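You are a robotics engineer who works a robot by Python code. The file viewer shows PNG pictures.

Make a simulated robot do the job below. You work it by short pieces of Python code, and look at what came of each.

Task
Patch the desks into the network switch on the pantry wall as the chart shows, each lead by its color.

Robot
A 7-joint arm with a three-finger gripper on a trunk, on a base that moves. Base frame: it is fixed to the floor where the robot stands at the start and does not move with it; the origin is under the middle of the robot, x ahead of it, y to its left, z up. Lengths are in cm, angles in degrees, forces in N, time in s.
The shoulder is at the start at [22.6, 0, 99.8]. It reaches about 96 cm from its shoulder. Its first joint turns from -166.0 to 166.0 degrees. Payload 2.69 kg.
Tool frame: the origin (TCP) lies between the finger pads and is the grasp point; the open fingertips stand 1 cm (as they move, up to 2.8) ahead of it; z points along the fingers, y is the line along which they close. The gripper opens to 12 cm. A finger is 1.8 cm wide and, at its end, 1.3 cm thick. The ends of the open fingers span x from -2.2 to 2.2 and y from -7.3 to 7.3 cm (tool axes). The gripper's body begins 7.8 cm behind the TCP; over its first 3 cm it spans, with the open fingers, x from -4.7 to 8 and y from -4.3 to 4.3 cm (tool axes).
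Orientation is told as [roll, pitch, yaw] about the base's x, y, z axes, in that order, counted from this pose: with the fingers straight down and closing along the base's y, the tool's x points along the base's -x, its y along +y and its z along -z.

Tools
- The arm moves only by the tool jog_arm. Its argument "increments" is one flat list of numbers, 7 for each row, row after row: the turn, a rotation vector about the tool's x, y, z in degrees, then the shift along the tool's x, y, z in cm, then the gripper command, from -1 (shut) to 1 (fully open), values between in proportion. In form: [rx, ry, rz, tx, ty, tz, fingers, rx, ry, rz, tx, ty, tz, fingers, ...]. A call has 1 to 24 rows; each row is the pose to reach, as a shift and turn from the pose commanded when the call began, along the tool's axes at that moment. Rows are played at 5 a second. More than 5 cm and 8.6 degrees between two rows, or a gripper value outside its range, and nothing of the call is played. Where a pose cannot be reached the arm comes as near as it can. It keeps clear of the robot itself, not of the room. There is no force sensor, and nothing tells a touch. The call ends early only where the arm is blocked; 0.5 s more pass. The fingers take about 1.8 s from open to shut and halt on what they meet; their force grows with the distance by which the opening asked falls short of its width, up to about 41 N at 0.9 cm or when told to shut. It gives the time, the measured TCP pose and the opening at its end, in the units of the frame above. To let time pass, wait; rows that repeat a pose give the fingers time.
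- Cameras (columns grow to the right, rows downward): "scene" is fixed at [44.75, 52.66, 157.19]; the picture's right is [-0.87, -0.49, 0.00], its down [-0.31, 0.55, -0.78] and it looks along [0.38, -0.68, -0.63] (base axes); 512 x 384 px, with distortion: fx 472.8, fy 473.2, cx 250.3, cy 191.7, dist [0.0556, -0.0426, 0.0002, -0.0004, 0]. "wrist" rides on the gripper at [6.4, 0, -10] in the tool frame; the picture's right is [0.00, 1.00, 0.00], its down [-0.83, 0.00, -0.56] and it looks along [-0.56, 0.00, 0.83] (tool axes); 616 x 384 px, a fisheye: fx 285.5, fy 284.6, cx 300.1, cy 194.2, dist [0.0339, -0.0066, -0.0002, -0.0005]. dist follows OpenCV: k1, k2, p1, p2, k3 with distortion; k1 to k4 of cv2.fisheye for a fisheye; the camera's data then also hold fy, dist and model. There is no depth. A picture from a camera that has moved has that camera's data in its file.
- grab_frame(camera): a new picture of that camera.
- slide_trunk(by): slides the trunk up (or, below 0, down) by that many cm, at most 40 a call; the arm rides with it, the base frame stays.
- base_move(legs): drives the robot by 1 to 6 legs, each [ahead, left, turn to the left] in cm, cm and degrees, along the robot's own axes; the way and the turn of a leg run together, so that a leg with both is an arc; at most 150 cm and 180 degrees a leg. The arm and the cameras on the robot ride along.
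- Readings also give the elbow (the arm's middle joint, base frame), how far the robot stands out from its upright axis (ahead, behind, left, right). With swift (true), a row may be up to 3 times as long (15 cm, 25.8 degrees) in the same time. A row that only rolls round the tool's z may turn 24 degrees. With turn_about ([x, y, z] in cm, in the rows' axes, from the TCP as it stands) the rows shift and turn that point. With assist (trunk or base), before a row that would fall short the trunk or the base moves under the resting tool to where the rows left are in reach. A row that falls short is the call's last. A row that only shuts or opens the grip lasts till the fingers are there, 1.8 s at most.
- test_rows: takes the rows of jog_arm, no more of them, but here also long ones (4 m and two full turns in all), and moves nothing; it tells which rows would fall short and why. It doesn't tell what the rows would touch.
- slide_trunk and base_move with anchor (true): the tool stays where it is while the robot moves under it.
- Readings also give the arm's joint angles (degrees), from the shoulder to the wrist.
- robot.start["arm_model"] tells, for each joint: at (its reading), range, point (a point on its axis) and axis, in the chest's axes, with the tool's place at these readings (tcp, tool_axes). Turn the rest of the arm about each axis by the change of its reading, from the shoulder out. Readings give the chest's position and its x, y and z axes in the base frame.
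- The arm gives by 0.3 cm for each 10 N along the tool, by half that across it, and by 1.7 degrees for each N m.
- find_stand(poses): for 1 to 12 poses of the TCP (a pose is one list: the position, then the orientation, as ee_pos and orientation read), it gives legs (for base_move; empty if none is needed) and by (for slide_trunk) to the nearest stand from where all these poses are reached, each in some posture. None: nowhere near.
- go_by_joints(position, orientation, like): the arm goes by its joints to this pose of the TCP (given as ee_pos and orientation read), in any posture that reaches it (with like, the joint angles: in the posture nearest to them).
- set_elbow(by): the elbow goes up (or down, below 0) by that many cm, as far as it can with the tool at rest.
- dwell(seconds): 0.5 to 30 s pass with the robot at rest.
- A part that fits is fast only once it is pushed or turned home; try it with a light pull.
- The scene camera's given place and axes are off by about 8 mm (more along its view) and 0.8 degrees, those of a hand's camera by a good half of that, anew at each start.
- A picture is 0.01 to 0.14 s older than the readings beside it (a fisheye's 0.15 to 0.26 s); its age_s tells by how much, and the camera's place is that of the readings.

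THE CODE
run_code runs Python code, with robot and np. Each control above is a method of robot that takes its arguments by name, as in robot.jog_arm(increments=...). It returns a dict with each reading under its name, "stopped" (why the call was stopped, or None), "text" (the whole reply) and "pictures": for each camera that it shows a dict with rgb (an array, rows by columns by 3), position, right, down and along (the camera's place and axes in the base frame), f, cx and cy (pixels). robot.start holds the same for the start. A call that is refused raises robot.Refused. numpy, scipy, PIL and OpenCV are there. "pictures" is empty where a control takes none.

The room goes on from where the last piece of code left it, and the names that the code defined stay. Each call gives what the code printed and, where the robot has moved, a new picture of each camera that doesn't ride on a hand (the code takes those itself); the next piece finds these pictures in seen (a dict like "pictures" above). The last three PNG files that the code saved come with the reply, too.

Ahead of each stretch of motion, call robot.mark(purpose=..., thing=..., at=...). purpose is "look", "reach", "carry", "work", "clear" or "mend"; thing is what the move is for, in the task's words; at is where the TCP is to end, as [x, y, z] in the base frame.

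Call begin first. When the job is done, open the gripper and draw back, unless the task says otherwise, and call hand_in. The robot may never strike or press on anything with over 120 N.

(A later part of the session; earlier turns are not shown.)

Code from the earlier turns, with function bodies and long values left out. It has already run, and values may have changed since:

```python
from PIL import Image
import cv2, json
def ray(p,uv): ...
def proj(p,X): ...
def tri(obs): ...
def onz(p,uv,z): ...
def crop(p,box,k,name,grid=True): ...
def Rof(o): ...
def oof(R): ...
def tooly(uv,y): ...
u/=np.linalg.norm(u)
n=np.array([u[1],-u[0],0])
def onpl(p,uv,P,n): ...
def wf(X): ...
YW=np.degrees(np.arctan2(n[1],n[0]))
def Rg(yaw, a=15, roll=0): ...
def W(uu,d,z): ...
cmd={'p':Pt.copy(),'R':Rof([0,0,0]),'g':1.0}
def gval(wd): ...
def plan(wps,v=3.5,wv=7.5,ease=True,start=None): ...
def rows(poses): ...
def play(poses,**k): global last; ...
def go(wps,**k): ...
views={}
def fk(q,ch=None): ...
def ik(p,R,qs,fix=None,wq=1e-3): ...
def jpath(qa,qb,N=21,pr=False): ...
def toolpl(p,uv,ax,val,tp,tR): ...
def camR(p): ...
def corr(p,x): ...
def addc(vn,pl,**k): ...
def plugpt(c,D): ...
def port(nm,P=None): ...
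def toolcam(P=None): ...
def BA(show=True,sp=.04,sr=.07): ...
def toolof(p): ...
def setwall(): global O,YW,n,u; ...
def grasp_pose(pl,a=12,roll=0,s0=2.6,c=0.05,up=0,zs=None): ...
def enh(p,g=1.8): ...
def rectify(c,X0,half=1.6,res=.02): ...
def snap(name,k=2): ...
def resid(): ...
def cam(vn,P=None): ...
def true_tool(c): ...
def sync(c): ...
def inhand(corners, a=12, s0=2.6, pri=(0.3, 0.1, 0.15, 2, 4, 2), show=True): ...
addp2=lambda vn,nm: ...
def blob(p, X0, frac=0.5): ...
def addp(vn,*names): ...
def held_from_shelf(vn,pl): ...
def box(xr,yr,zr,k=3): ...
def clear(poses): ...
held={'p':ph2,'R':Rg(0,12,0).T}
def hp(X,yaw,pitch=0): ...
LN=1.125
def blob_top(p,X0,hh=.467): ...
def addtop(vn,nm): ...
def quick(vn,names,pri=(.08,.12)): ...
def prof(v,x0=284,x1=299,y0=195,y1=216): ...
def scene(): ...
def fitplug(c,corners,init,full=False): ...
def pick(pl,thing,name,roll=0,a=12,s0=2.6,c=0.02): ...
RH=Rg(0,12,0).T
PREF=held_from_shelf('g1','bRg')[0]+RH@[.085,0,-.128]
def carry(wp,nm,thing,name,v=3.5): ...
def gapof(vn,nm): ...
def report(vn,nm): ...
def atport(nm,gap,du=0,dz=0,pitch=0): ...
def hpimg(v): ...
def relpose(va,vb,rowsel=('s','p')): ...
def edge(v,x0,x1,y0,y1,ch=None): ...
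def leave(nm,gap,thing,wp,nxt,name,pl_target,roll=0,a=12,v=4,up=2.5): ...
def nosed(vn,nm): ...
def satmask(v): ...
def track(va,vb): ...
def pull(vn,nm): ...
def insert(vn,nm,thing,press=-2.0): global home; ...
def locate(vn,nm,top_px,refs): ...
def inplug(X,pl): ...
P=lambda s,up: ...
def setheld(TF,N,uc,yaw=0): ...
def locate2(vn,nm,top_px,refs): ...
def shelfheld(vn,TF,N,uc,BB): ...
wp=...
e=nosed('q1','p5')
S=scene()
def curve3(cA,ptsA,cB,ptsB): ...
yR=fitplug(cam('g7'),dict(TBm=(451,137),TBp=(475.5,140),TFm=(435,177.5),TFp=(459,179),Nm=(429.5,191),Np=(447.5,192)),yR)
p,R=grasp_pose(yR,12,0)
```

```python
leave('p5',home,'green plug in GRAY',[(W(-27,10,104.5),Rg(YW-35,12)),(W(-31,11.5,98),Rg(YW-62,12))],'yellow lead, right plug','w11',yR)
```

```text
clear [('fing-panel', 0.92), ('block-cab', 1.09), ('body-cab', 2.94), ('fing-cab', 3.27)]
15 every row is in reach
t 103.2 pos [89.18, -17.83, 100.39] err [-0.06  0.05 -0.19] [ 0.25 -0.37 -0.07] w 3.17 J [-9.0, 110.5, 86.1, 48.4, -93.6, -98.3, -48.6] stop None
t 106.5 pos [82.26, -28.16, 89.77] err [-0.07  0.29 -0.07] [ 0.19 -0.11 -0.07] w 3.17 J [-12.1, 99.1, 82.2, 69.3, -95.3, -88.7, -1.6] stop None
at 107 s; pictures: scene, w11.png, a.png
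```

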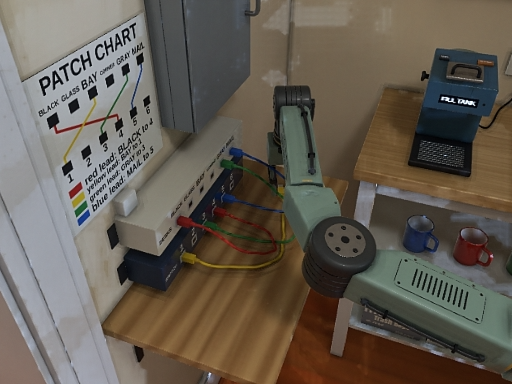

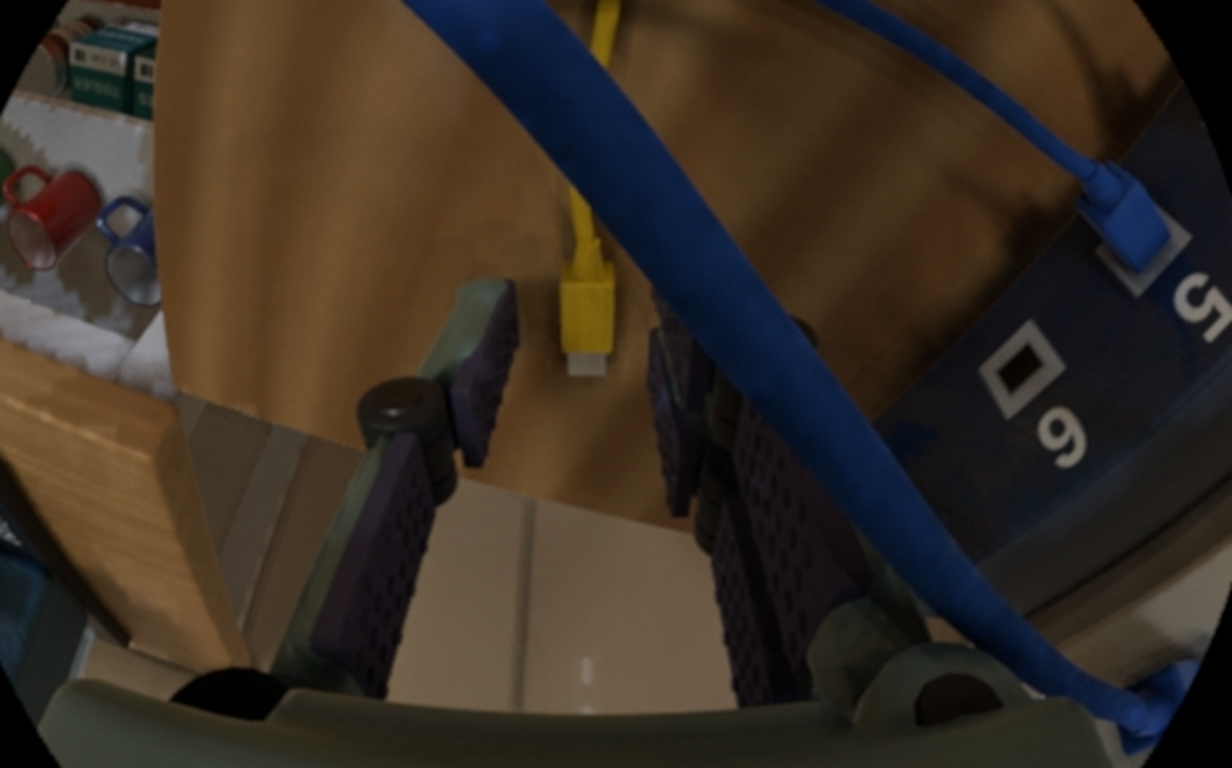

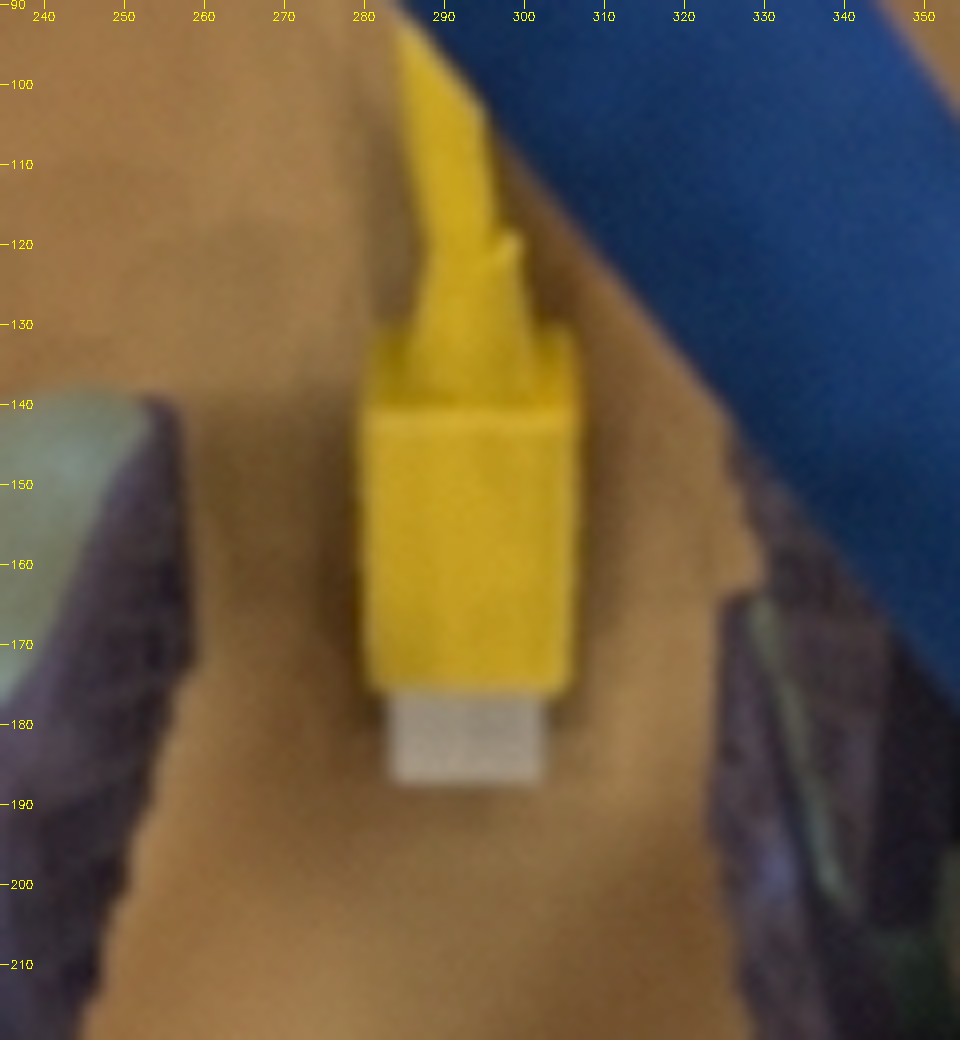

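```python
c=cam('w11')
cw=dict(TBm=(279.5,140.7),TBp=(307,140.7),TFm=(280.8,175.7),TFp=(305.7,176),Nm=(283.3,187.4),Np=(302.5,187.4),BBm=(281,130.8),BBp=(305.7,130.7))
fitplug(c,cw,yR,True);yR=fitplug(c,cw,yR)
sync(c)
pick(yR,'yellow lead, right plug','g8',s0=2.58,c=-.03);
```

```text
plug [ 84.19 -31.11 -57.36  -0.04  -0.8   -0.28] wall [-32.29  10.12] res [ 0.61  0.27 -0.5   0.38  0.39  0.14 -0.7  -0.1   0.45  0.23 -0.19  0.27 -0.17 -0.7   0.12 -0.48]
plug [ 84.18 -31.08 -57.21] wall [-32.26  10.13] res [ 0.41  0.24 -0.6   0.5   0.33  0.09 -0.68  0.02  0.49  0.16 -0.11  0.35 -0.1  -0.84  0.29 -0.49]
sync [-0.04  0.19 -0.21] [ 0.22 -0.1   0.16]
clear [('body-panel', 7.12), ('fing-switch', 7.15), ('fing-panel', 7.65), ('body-switch', 7.74)]
t 108.4 pos [82.43, -28.4, 87.34] err [-0.04  0.02  0.08] [-0.05  0.08 -0.22] w 1.51 J [-12.3, 96.8, 82.7, 69.8, -93.9, -87.1, -0.9] stop None
at 108 s; pictures: scene, g8.png, a.png
```

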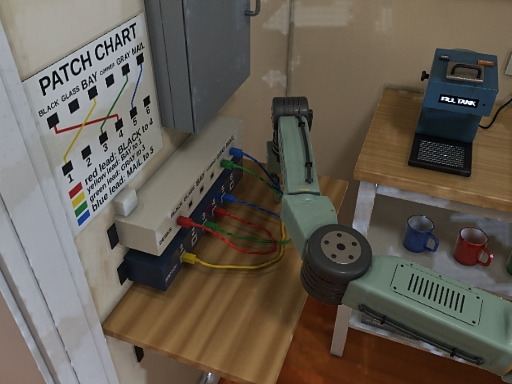

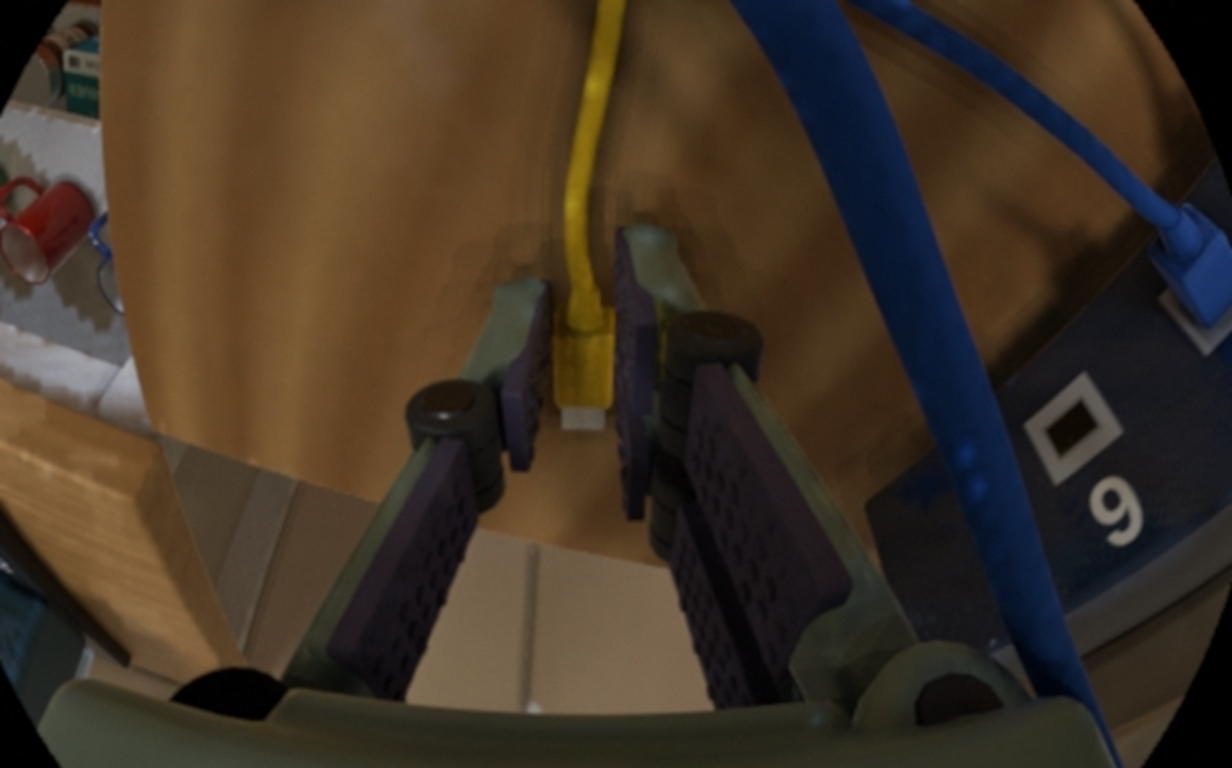

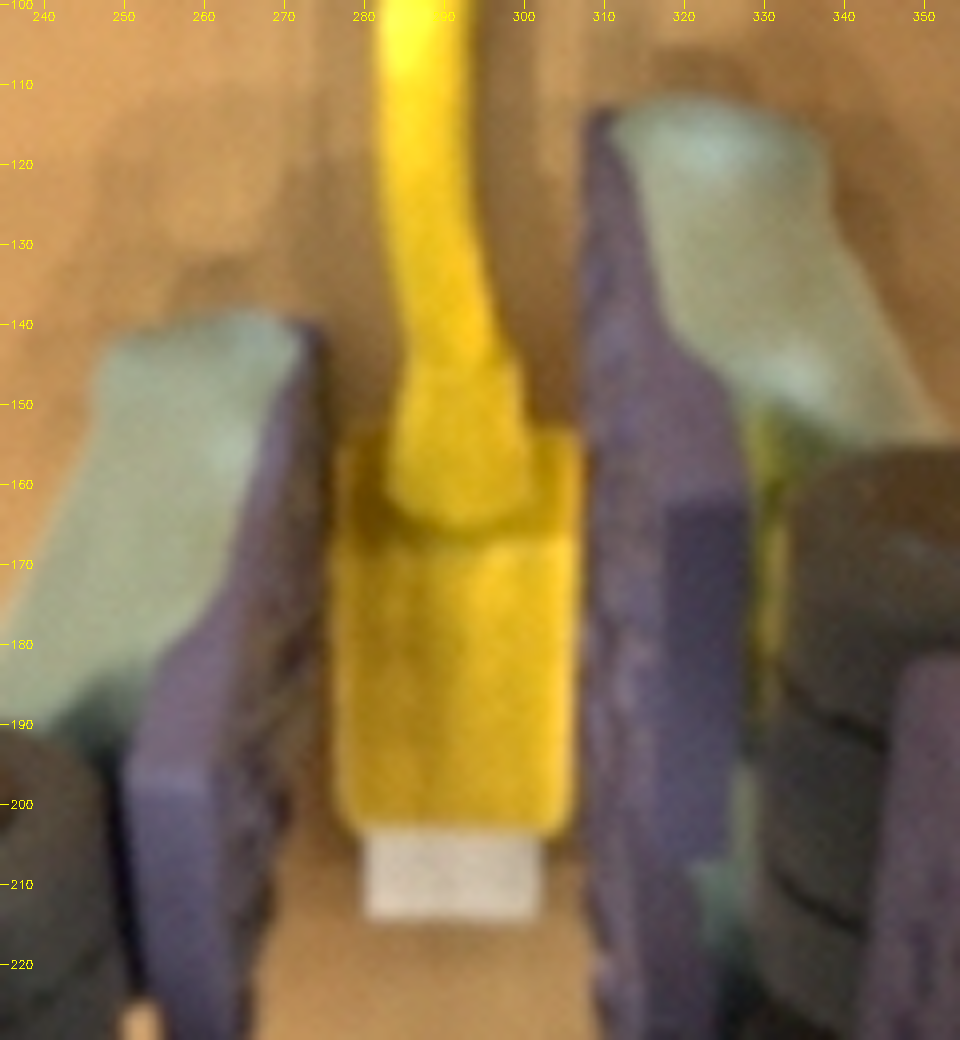

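```python
shelfheld('g8',203,214.4,291,153)
held['R']=RH;held['p']=PREF+RH@[0,-.04,.15];print(proj(toolcam(),held['p']+RH@[LN,0,.4]))
wp=[(*hp(W(-33,12,86.5),YW-66),-1,2.),(*hp(W(-32.5,18,87.5),YW-64),-1),(*hp(W(-29,23,88.5),YW-50),-1),(*hp(W(-23,24.5,90),YW-28),-1),(*hp(W(-15,23,96),YW-8),-1),(*hp(W(-10.3,14,101),YW),-1),(*hp(W(-10,4.5,98.5),YW),-1)]
carry(wp,'p3','yellow lead to BAY','r1')
```

```text
g8 rel PREF (s,t,h) [-0.02 -0.02  0.21] tool z 87.25 reading 87.34
[291.08 214.09]
clear [('fing-panel', 2.43), ('block-cab', 2.6), ('body-cab', 4.59), ('fing-cab', 5.08)]
clear [('fing-panel', 0.51), ('block-cab', 0.67), ('body-cab', 2.76), ('fing-cab', 3.39)]
21 every row is in reach
t 113.0 pos [85.71, -8.21, 100.57] err [ 0.    0.03 -0.13] [ 0.   -0.   -0.21] w 1.51 J [-27.7, 110.0, 80.1, 68.0, -96.0, -98.7, -50.6] stop None
at 113 s; pictures: scene, r1.png, a.png
```

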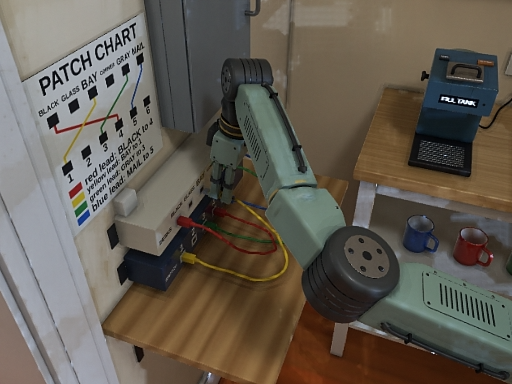

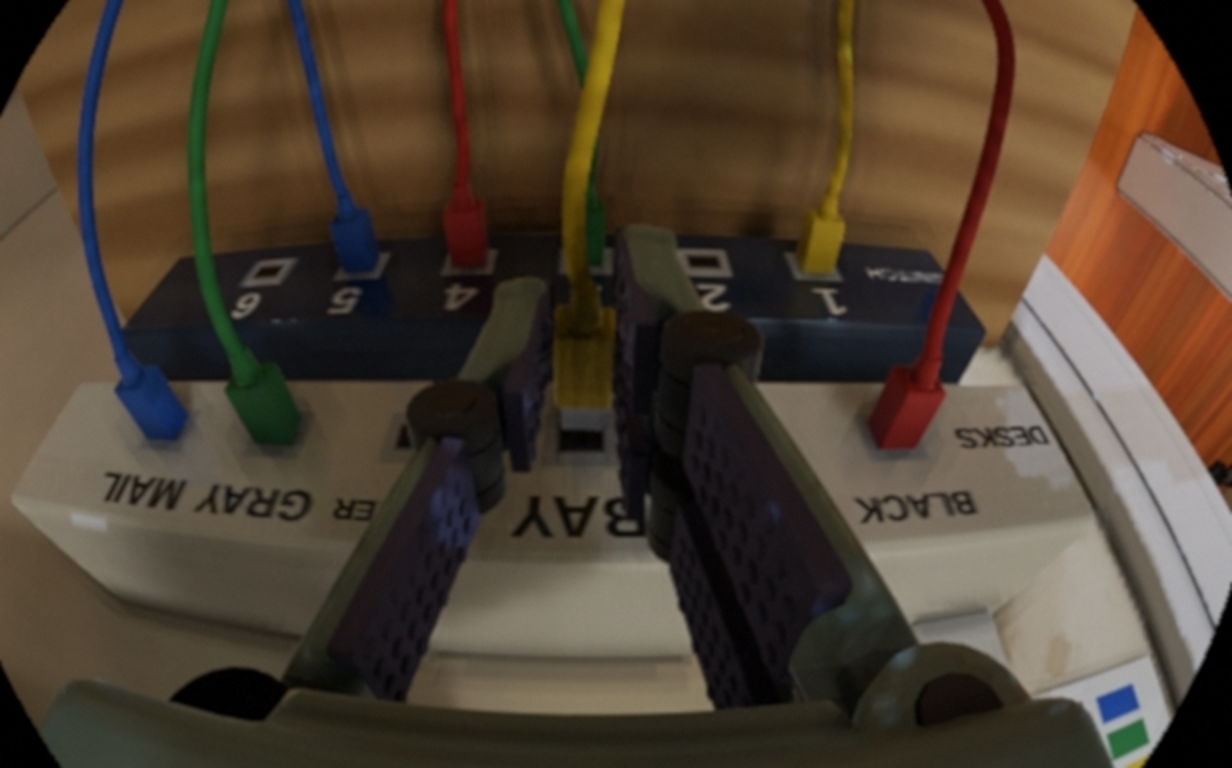

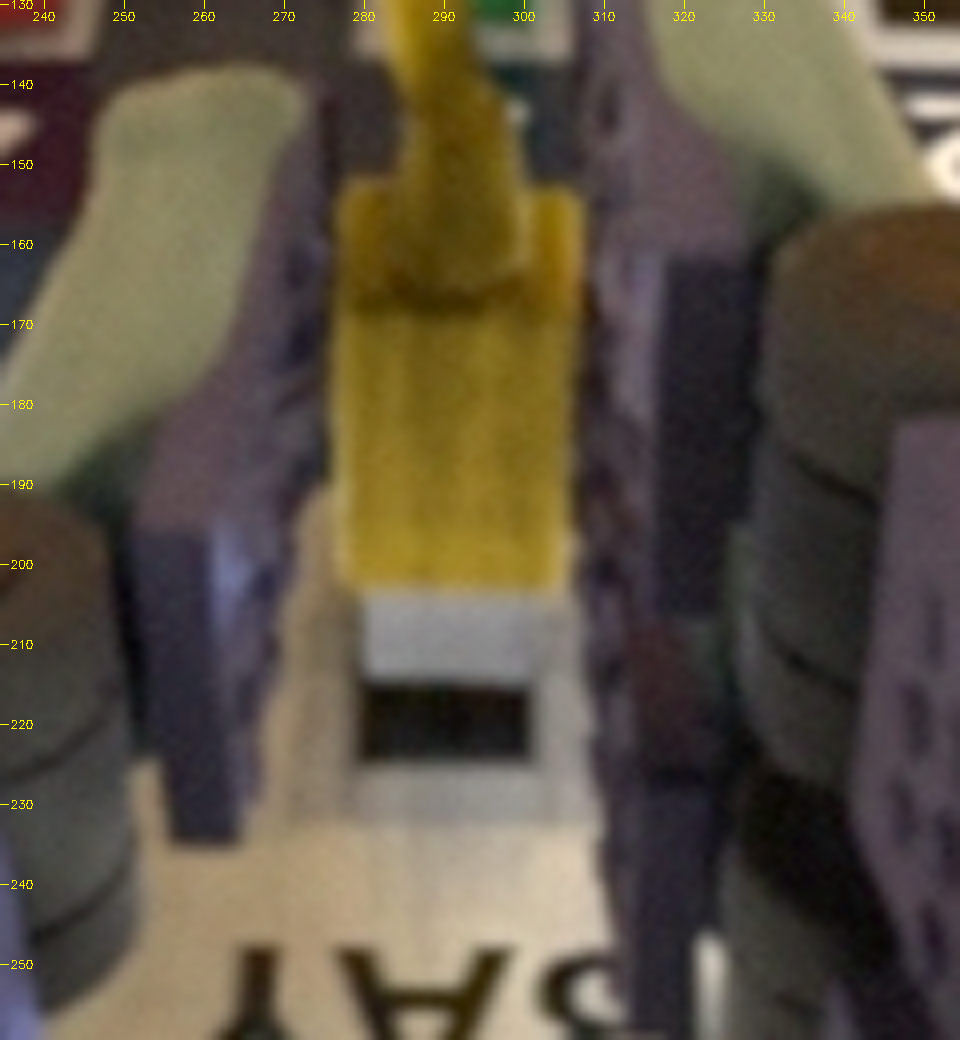

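```python
held['p']=PREF+RH@[0.02,-.04,.16]
track('o1','r1');report('r1','p3');e1=np.array(nosed('r1','p3'))
locate('r1','p3',(290.2,224.7),['s6'])
e=np.array(nosed('r1','p3'));assert abs(e[0])<.4 and abs(e[2])<.4 and .4<e[1]<1.3 and np.abs(e-e1).max()<.2
insert('r1','p3','yellow plug into BAY')
```

```text
track r1 [ 0.05 -0.11 -0.09  0.01  0.15 -0.14] 15245 rms 0.096
r1 nose vs port: u 0.098 gap 0.832 z -0.053 rpy [0.04 0.09 0.15]
r1 s6 [133.65 135.44] size [1.22 0.88] off [0.07 0.12]
r1 p3 [290.1  218.84] w 1.335078176159929 off [-0.02  0.03]
v [ 0.13  0.01 -0.06  0.03  0.03  0.06] res [ 0.   -0.04  0.01  0.03]
r1 nose vs port: u 0.078 gap 0.731 z -0.125 rpy [-0.06  0.18 -0.02]
sync [ 0.04  0.09 -0.12] [-0.09  0.17 -0.02]
t 114.3 pos [87.09, -8.02, 100.84] err [-0.25 -0.03  0.18] [-0.08  0.49  0.19] w 1.51 J [-25.4, 110.6, 82.0, 63.1, -96.2, -98.3, -48.2] stop None
track r1a [ 0.05 -0.13  0.09 -0.14 -0.29  0.01] 26037 rms 0.04
r1a nose vs port: u -0.006 gap -0.524 z 0.006 rpy [-0.06  0.06  0.17]
t 115.1 pos [87.7, -8.07, 100.79] err [-0.69 -0.24  0.2 ] [ 0.05  1.63 -0.05] w 1.51 J [-24.3, 110.5, 82.3, 60.9, -95.8, -98.7, -46.8] stop None
track r1b [-0.02  0.01  0.17 -0.04  0.06 -0.03] 29883 rms 0.036
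r1b nose vs port: u -0.032 gap -1.118 z 0.015 rpy [0.22 0.26 0.06]
depth corrected -1.1321953498434572
t 115.9 pos [87.66, -8.09, 100.74] err [ 0.41 -0.09  0.05] [ 0.17 -0.48  0.11] w 1.51 J [-25.2, 110.5, 81.7, 62.9, -95.4, -98.1, -48.1] stop None
track r1c [ 0.15  0.05 -0.16  0.25  0.24 -0.08] 29072 rms 0.033
r1c nose vs port: u -0.051 gap -1.128 z 0.031 rpy [ 0.08 -0.3   0.38]
at 116 s; pictures: scene, a.png
```

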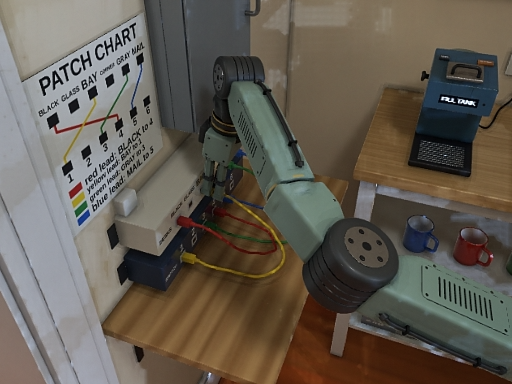

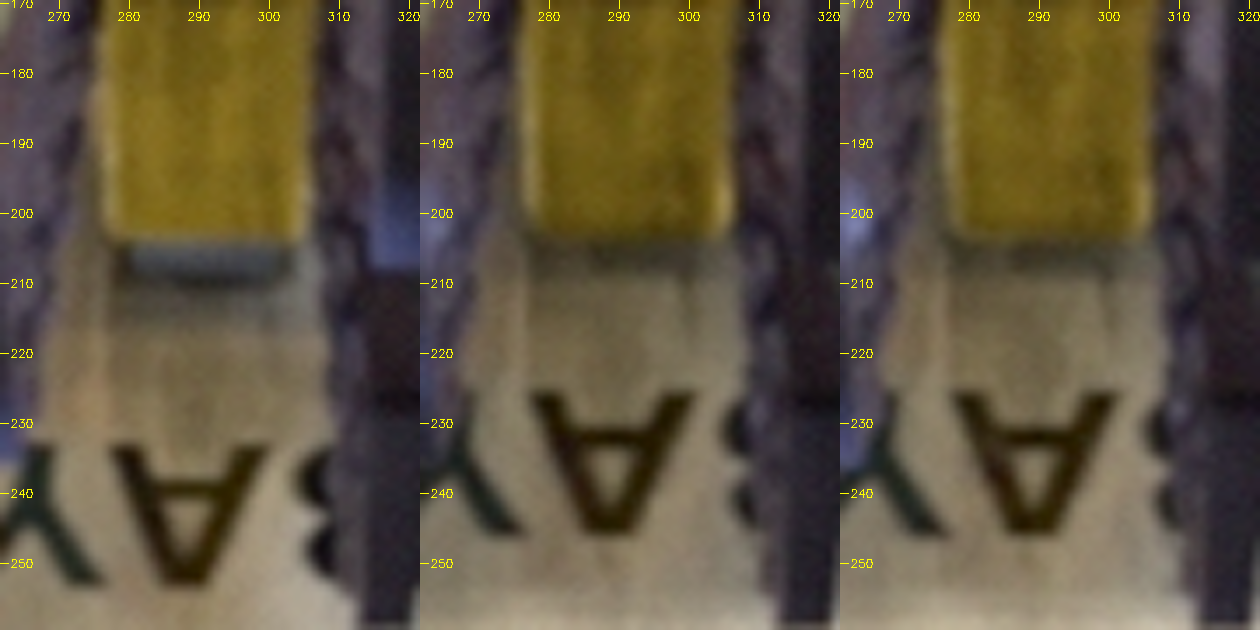

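```python
pr,Rr=atport('p3',home);g=gval(3.2)
end=W(-12,25,107)
robot.mark(purpose='clear',thing='yellow plug in BAY',at=end.tolist())
play([(pr,Rr,-1),(pr,Rr,g)])
pl=plan([(pr+[0,0,3]-n*1.5,Rr,g,2.5),(W(-10.5,12,106.5),Rg(YW,14),.2),(end,Rg(YW,16),1)]);clear(pl);play(pl)
v=snap('end')
def overlay(vn,nm,k=8,h=26):
    c=cam(vn);P0=port(nm);cx,cy=proj(c,P0-n*1.2).round().astype(int);x0,y0=max(cx-h,0),max(cy-h,0);im=crop(enh(views[vn],1.6),(x0,y0,x0+2*h,y0+2*h),k,None,False)
    C=np.array([P0-n*s+u*t+[0,0,z] for s in(0,2.53) for t in(-.71,.71) for z in(-.55,.55)]);m=((proj(c,C)-[x0,y0]+.5)*k).astype(int)
    for i in range(8):
        for b in(1,2,4):
            if i<i^b: cv2.line(im,tuple(map(int,m[i])),tuple(map(int,m[i^b])),(255,255,255),1)
    cv2.putText(im,vn+' '+nm,(5,20),0,.6,(255,255,255),1);return im
Image.fromarray(np.vstack([np.hstack([overlay('r1',k,6,32) for k in('p6','p5','p1')]),np.hstack([overlay('q1',k,6,32) for k in('s1','s3','s4')]),np.hstack([overlay('r1','s5',6,32),overlay('o1','s5',6,32),overlay('r1','s1',6,32)])])).save('a.png')
S=scene();crop(S,(150,120,330,300),6,'b.png',False)
```

```text
t 116.8 pos [87.61, -8.29, 100.85] err [ 0.03 -0.34  0.16] [-0.11  0.08 -0.33] w 3.2 J [-24.8, 110.3, 81.6, 61.9, -95.5, -98.4, -47.2] stop None
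clear [('fing-panel', 0.81), ('block-cab', 0.98), ('body-cab', 2.82), ('fing-cab', 3.18)]
t 119.2 pos [66.32, -13.54, 107.18] err [-0.1  -0.24  0.18] [ 0.06 -0.4  -0.31] w 11.99 J [-40.7, 118.4, 63.7, 103.9, -108.6, -102.7, -79.3] stop None
at 119 s; pictures: scene, end.png, a.png, b.png
```

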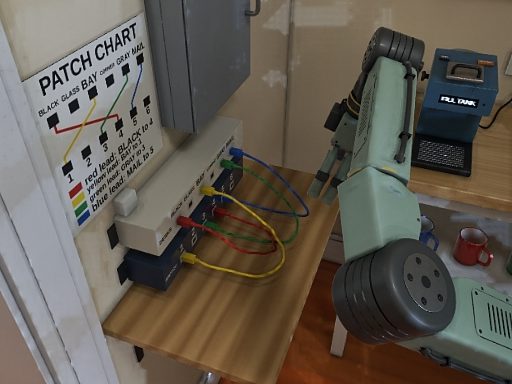

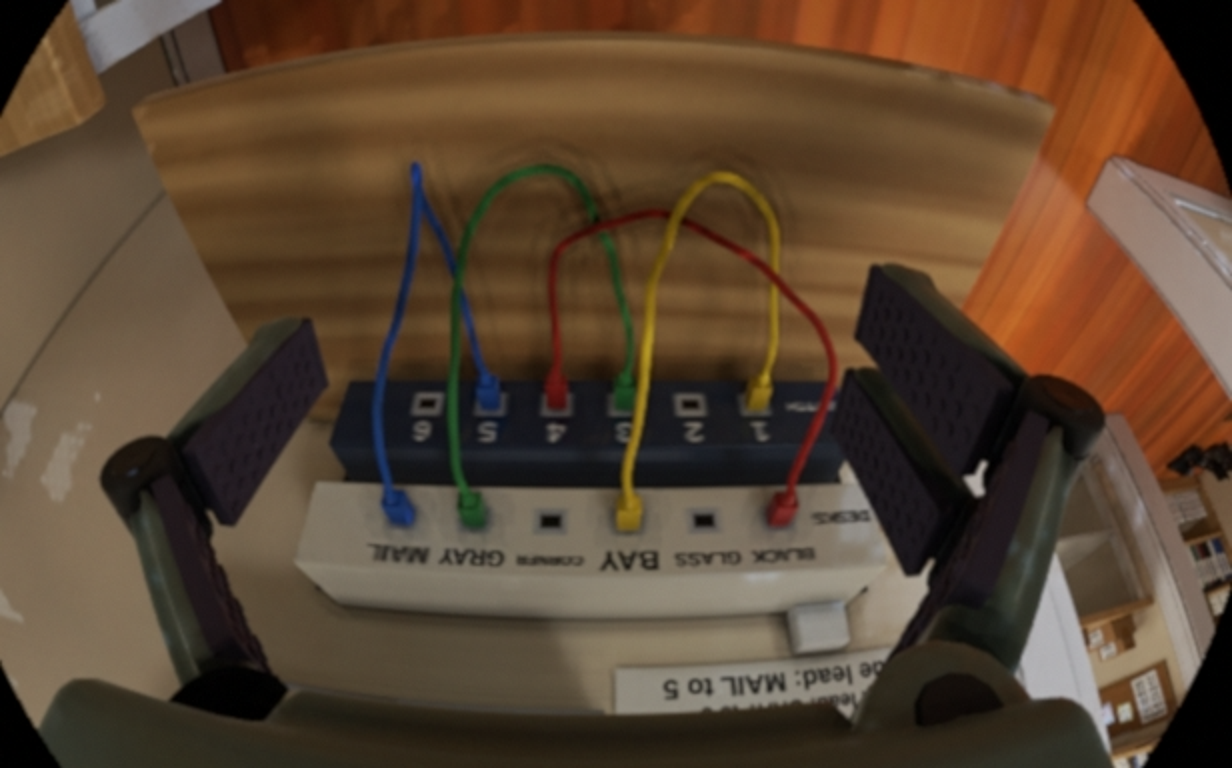

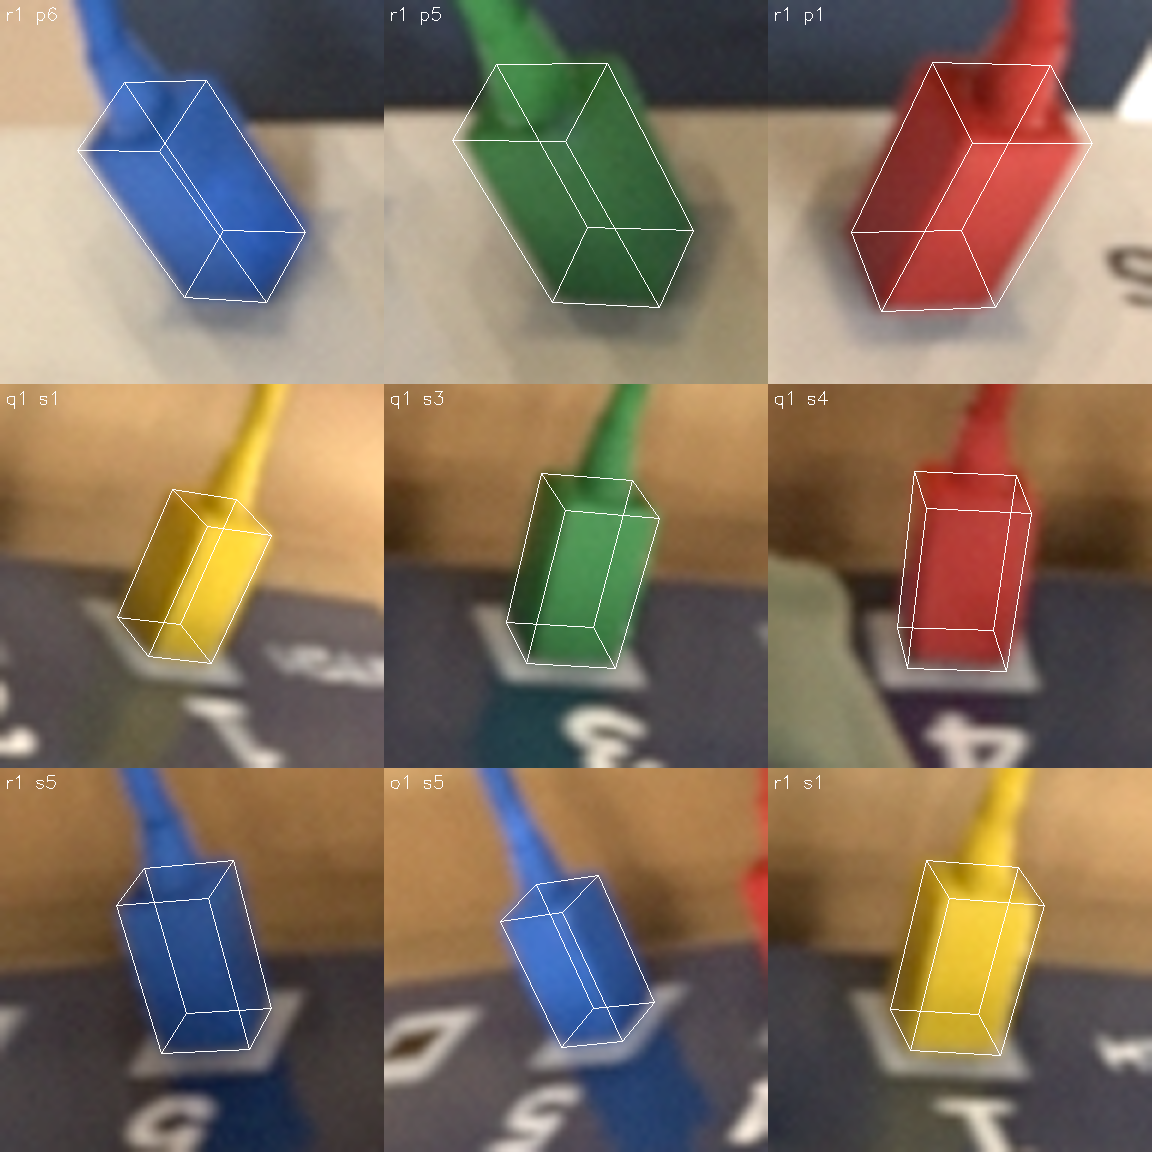

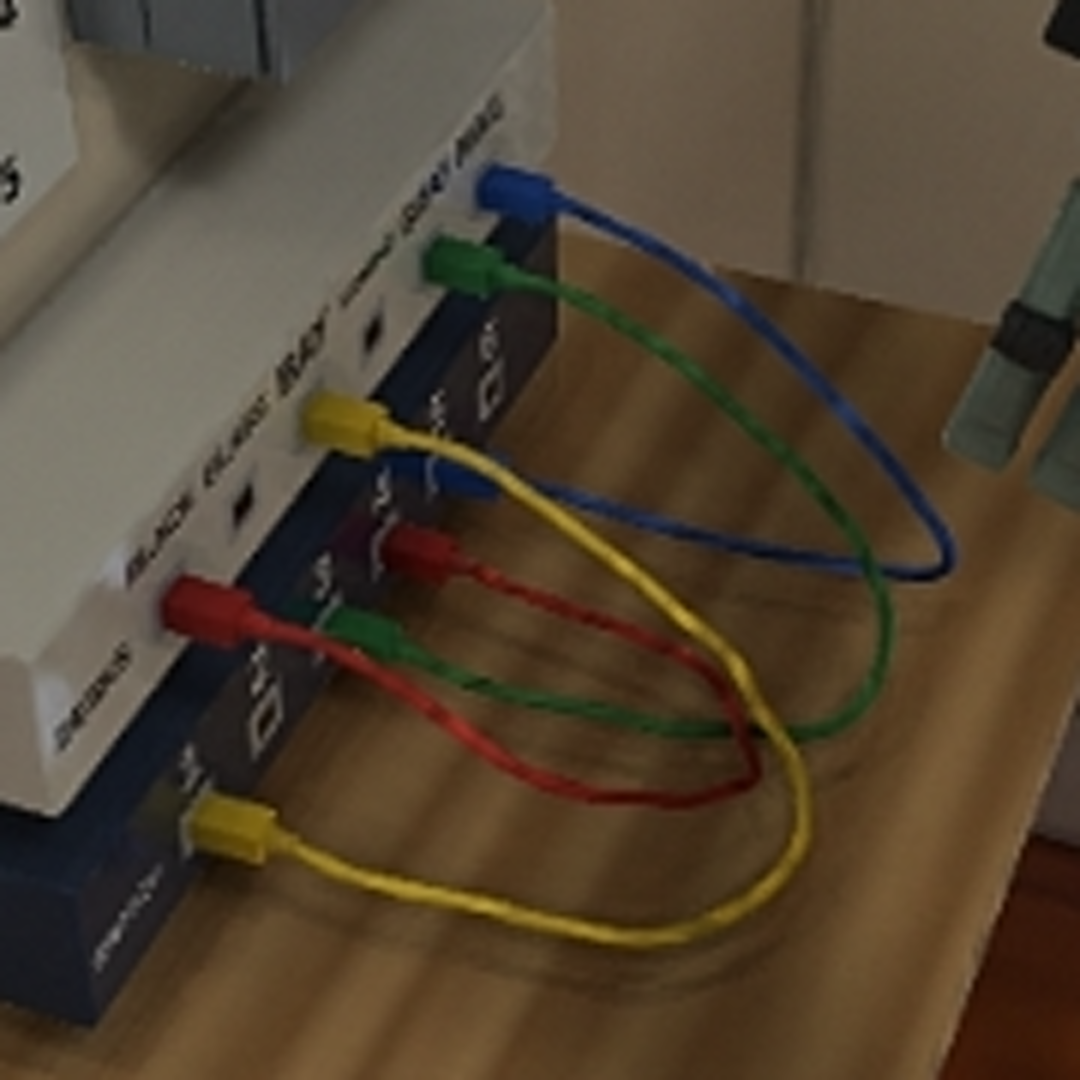

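Request:
hand_in()

```text
Handed in.
```

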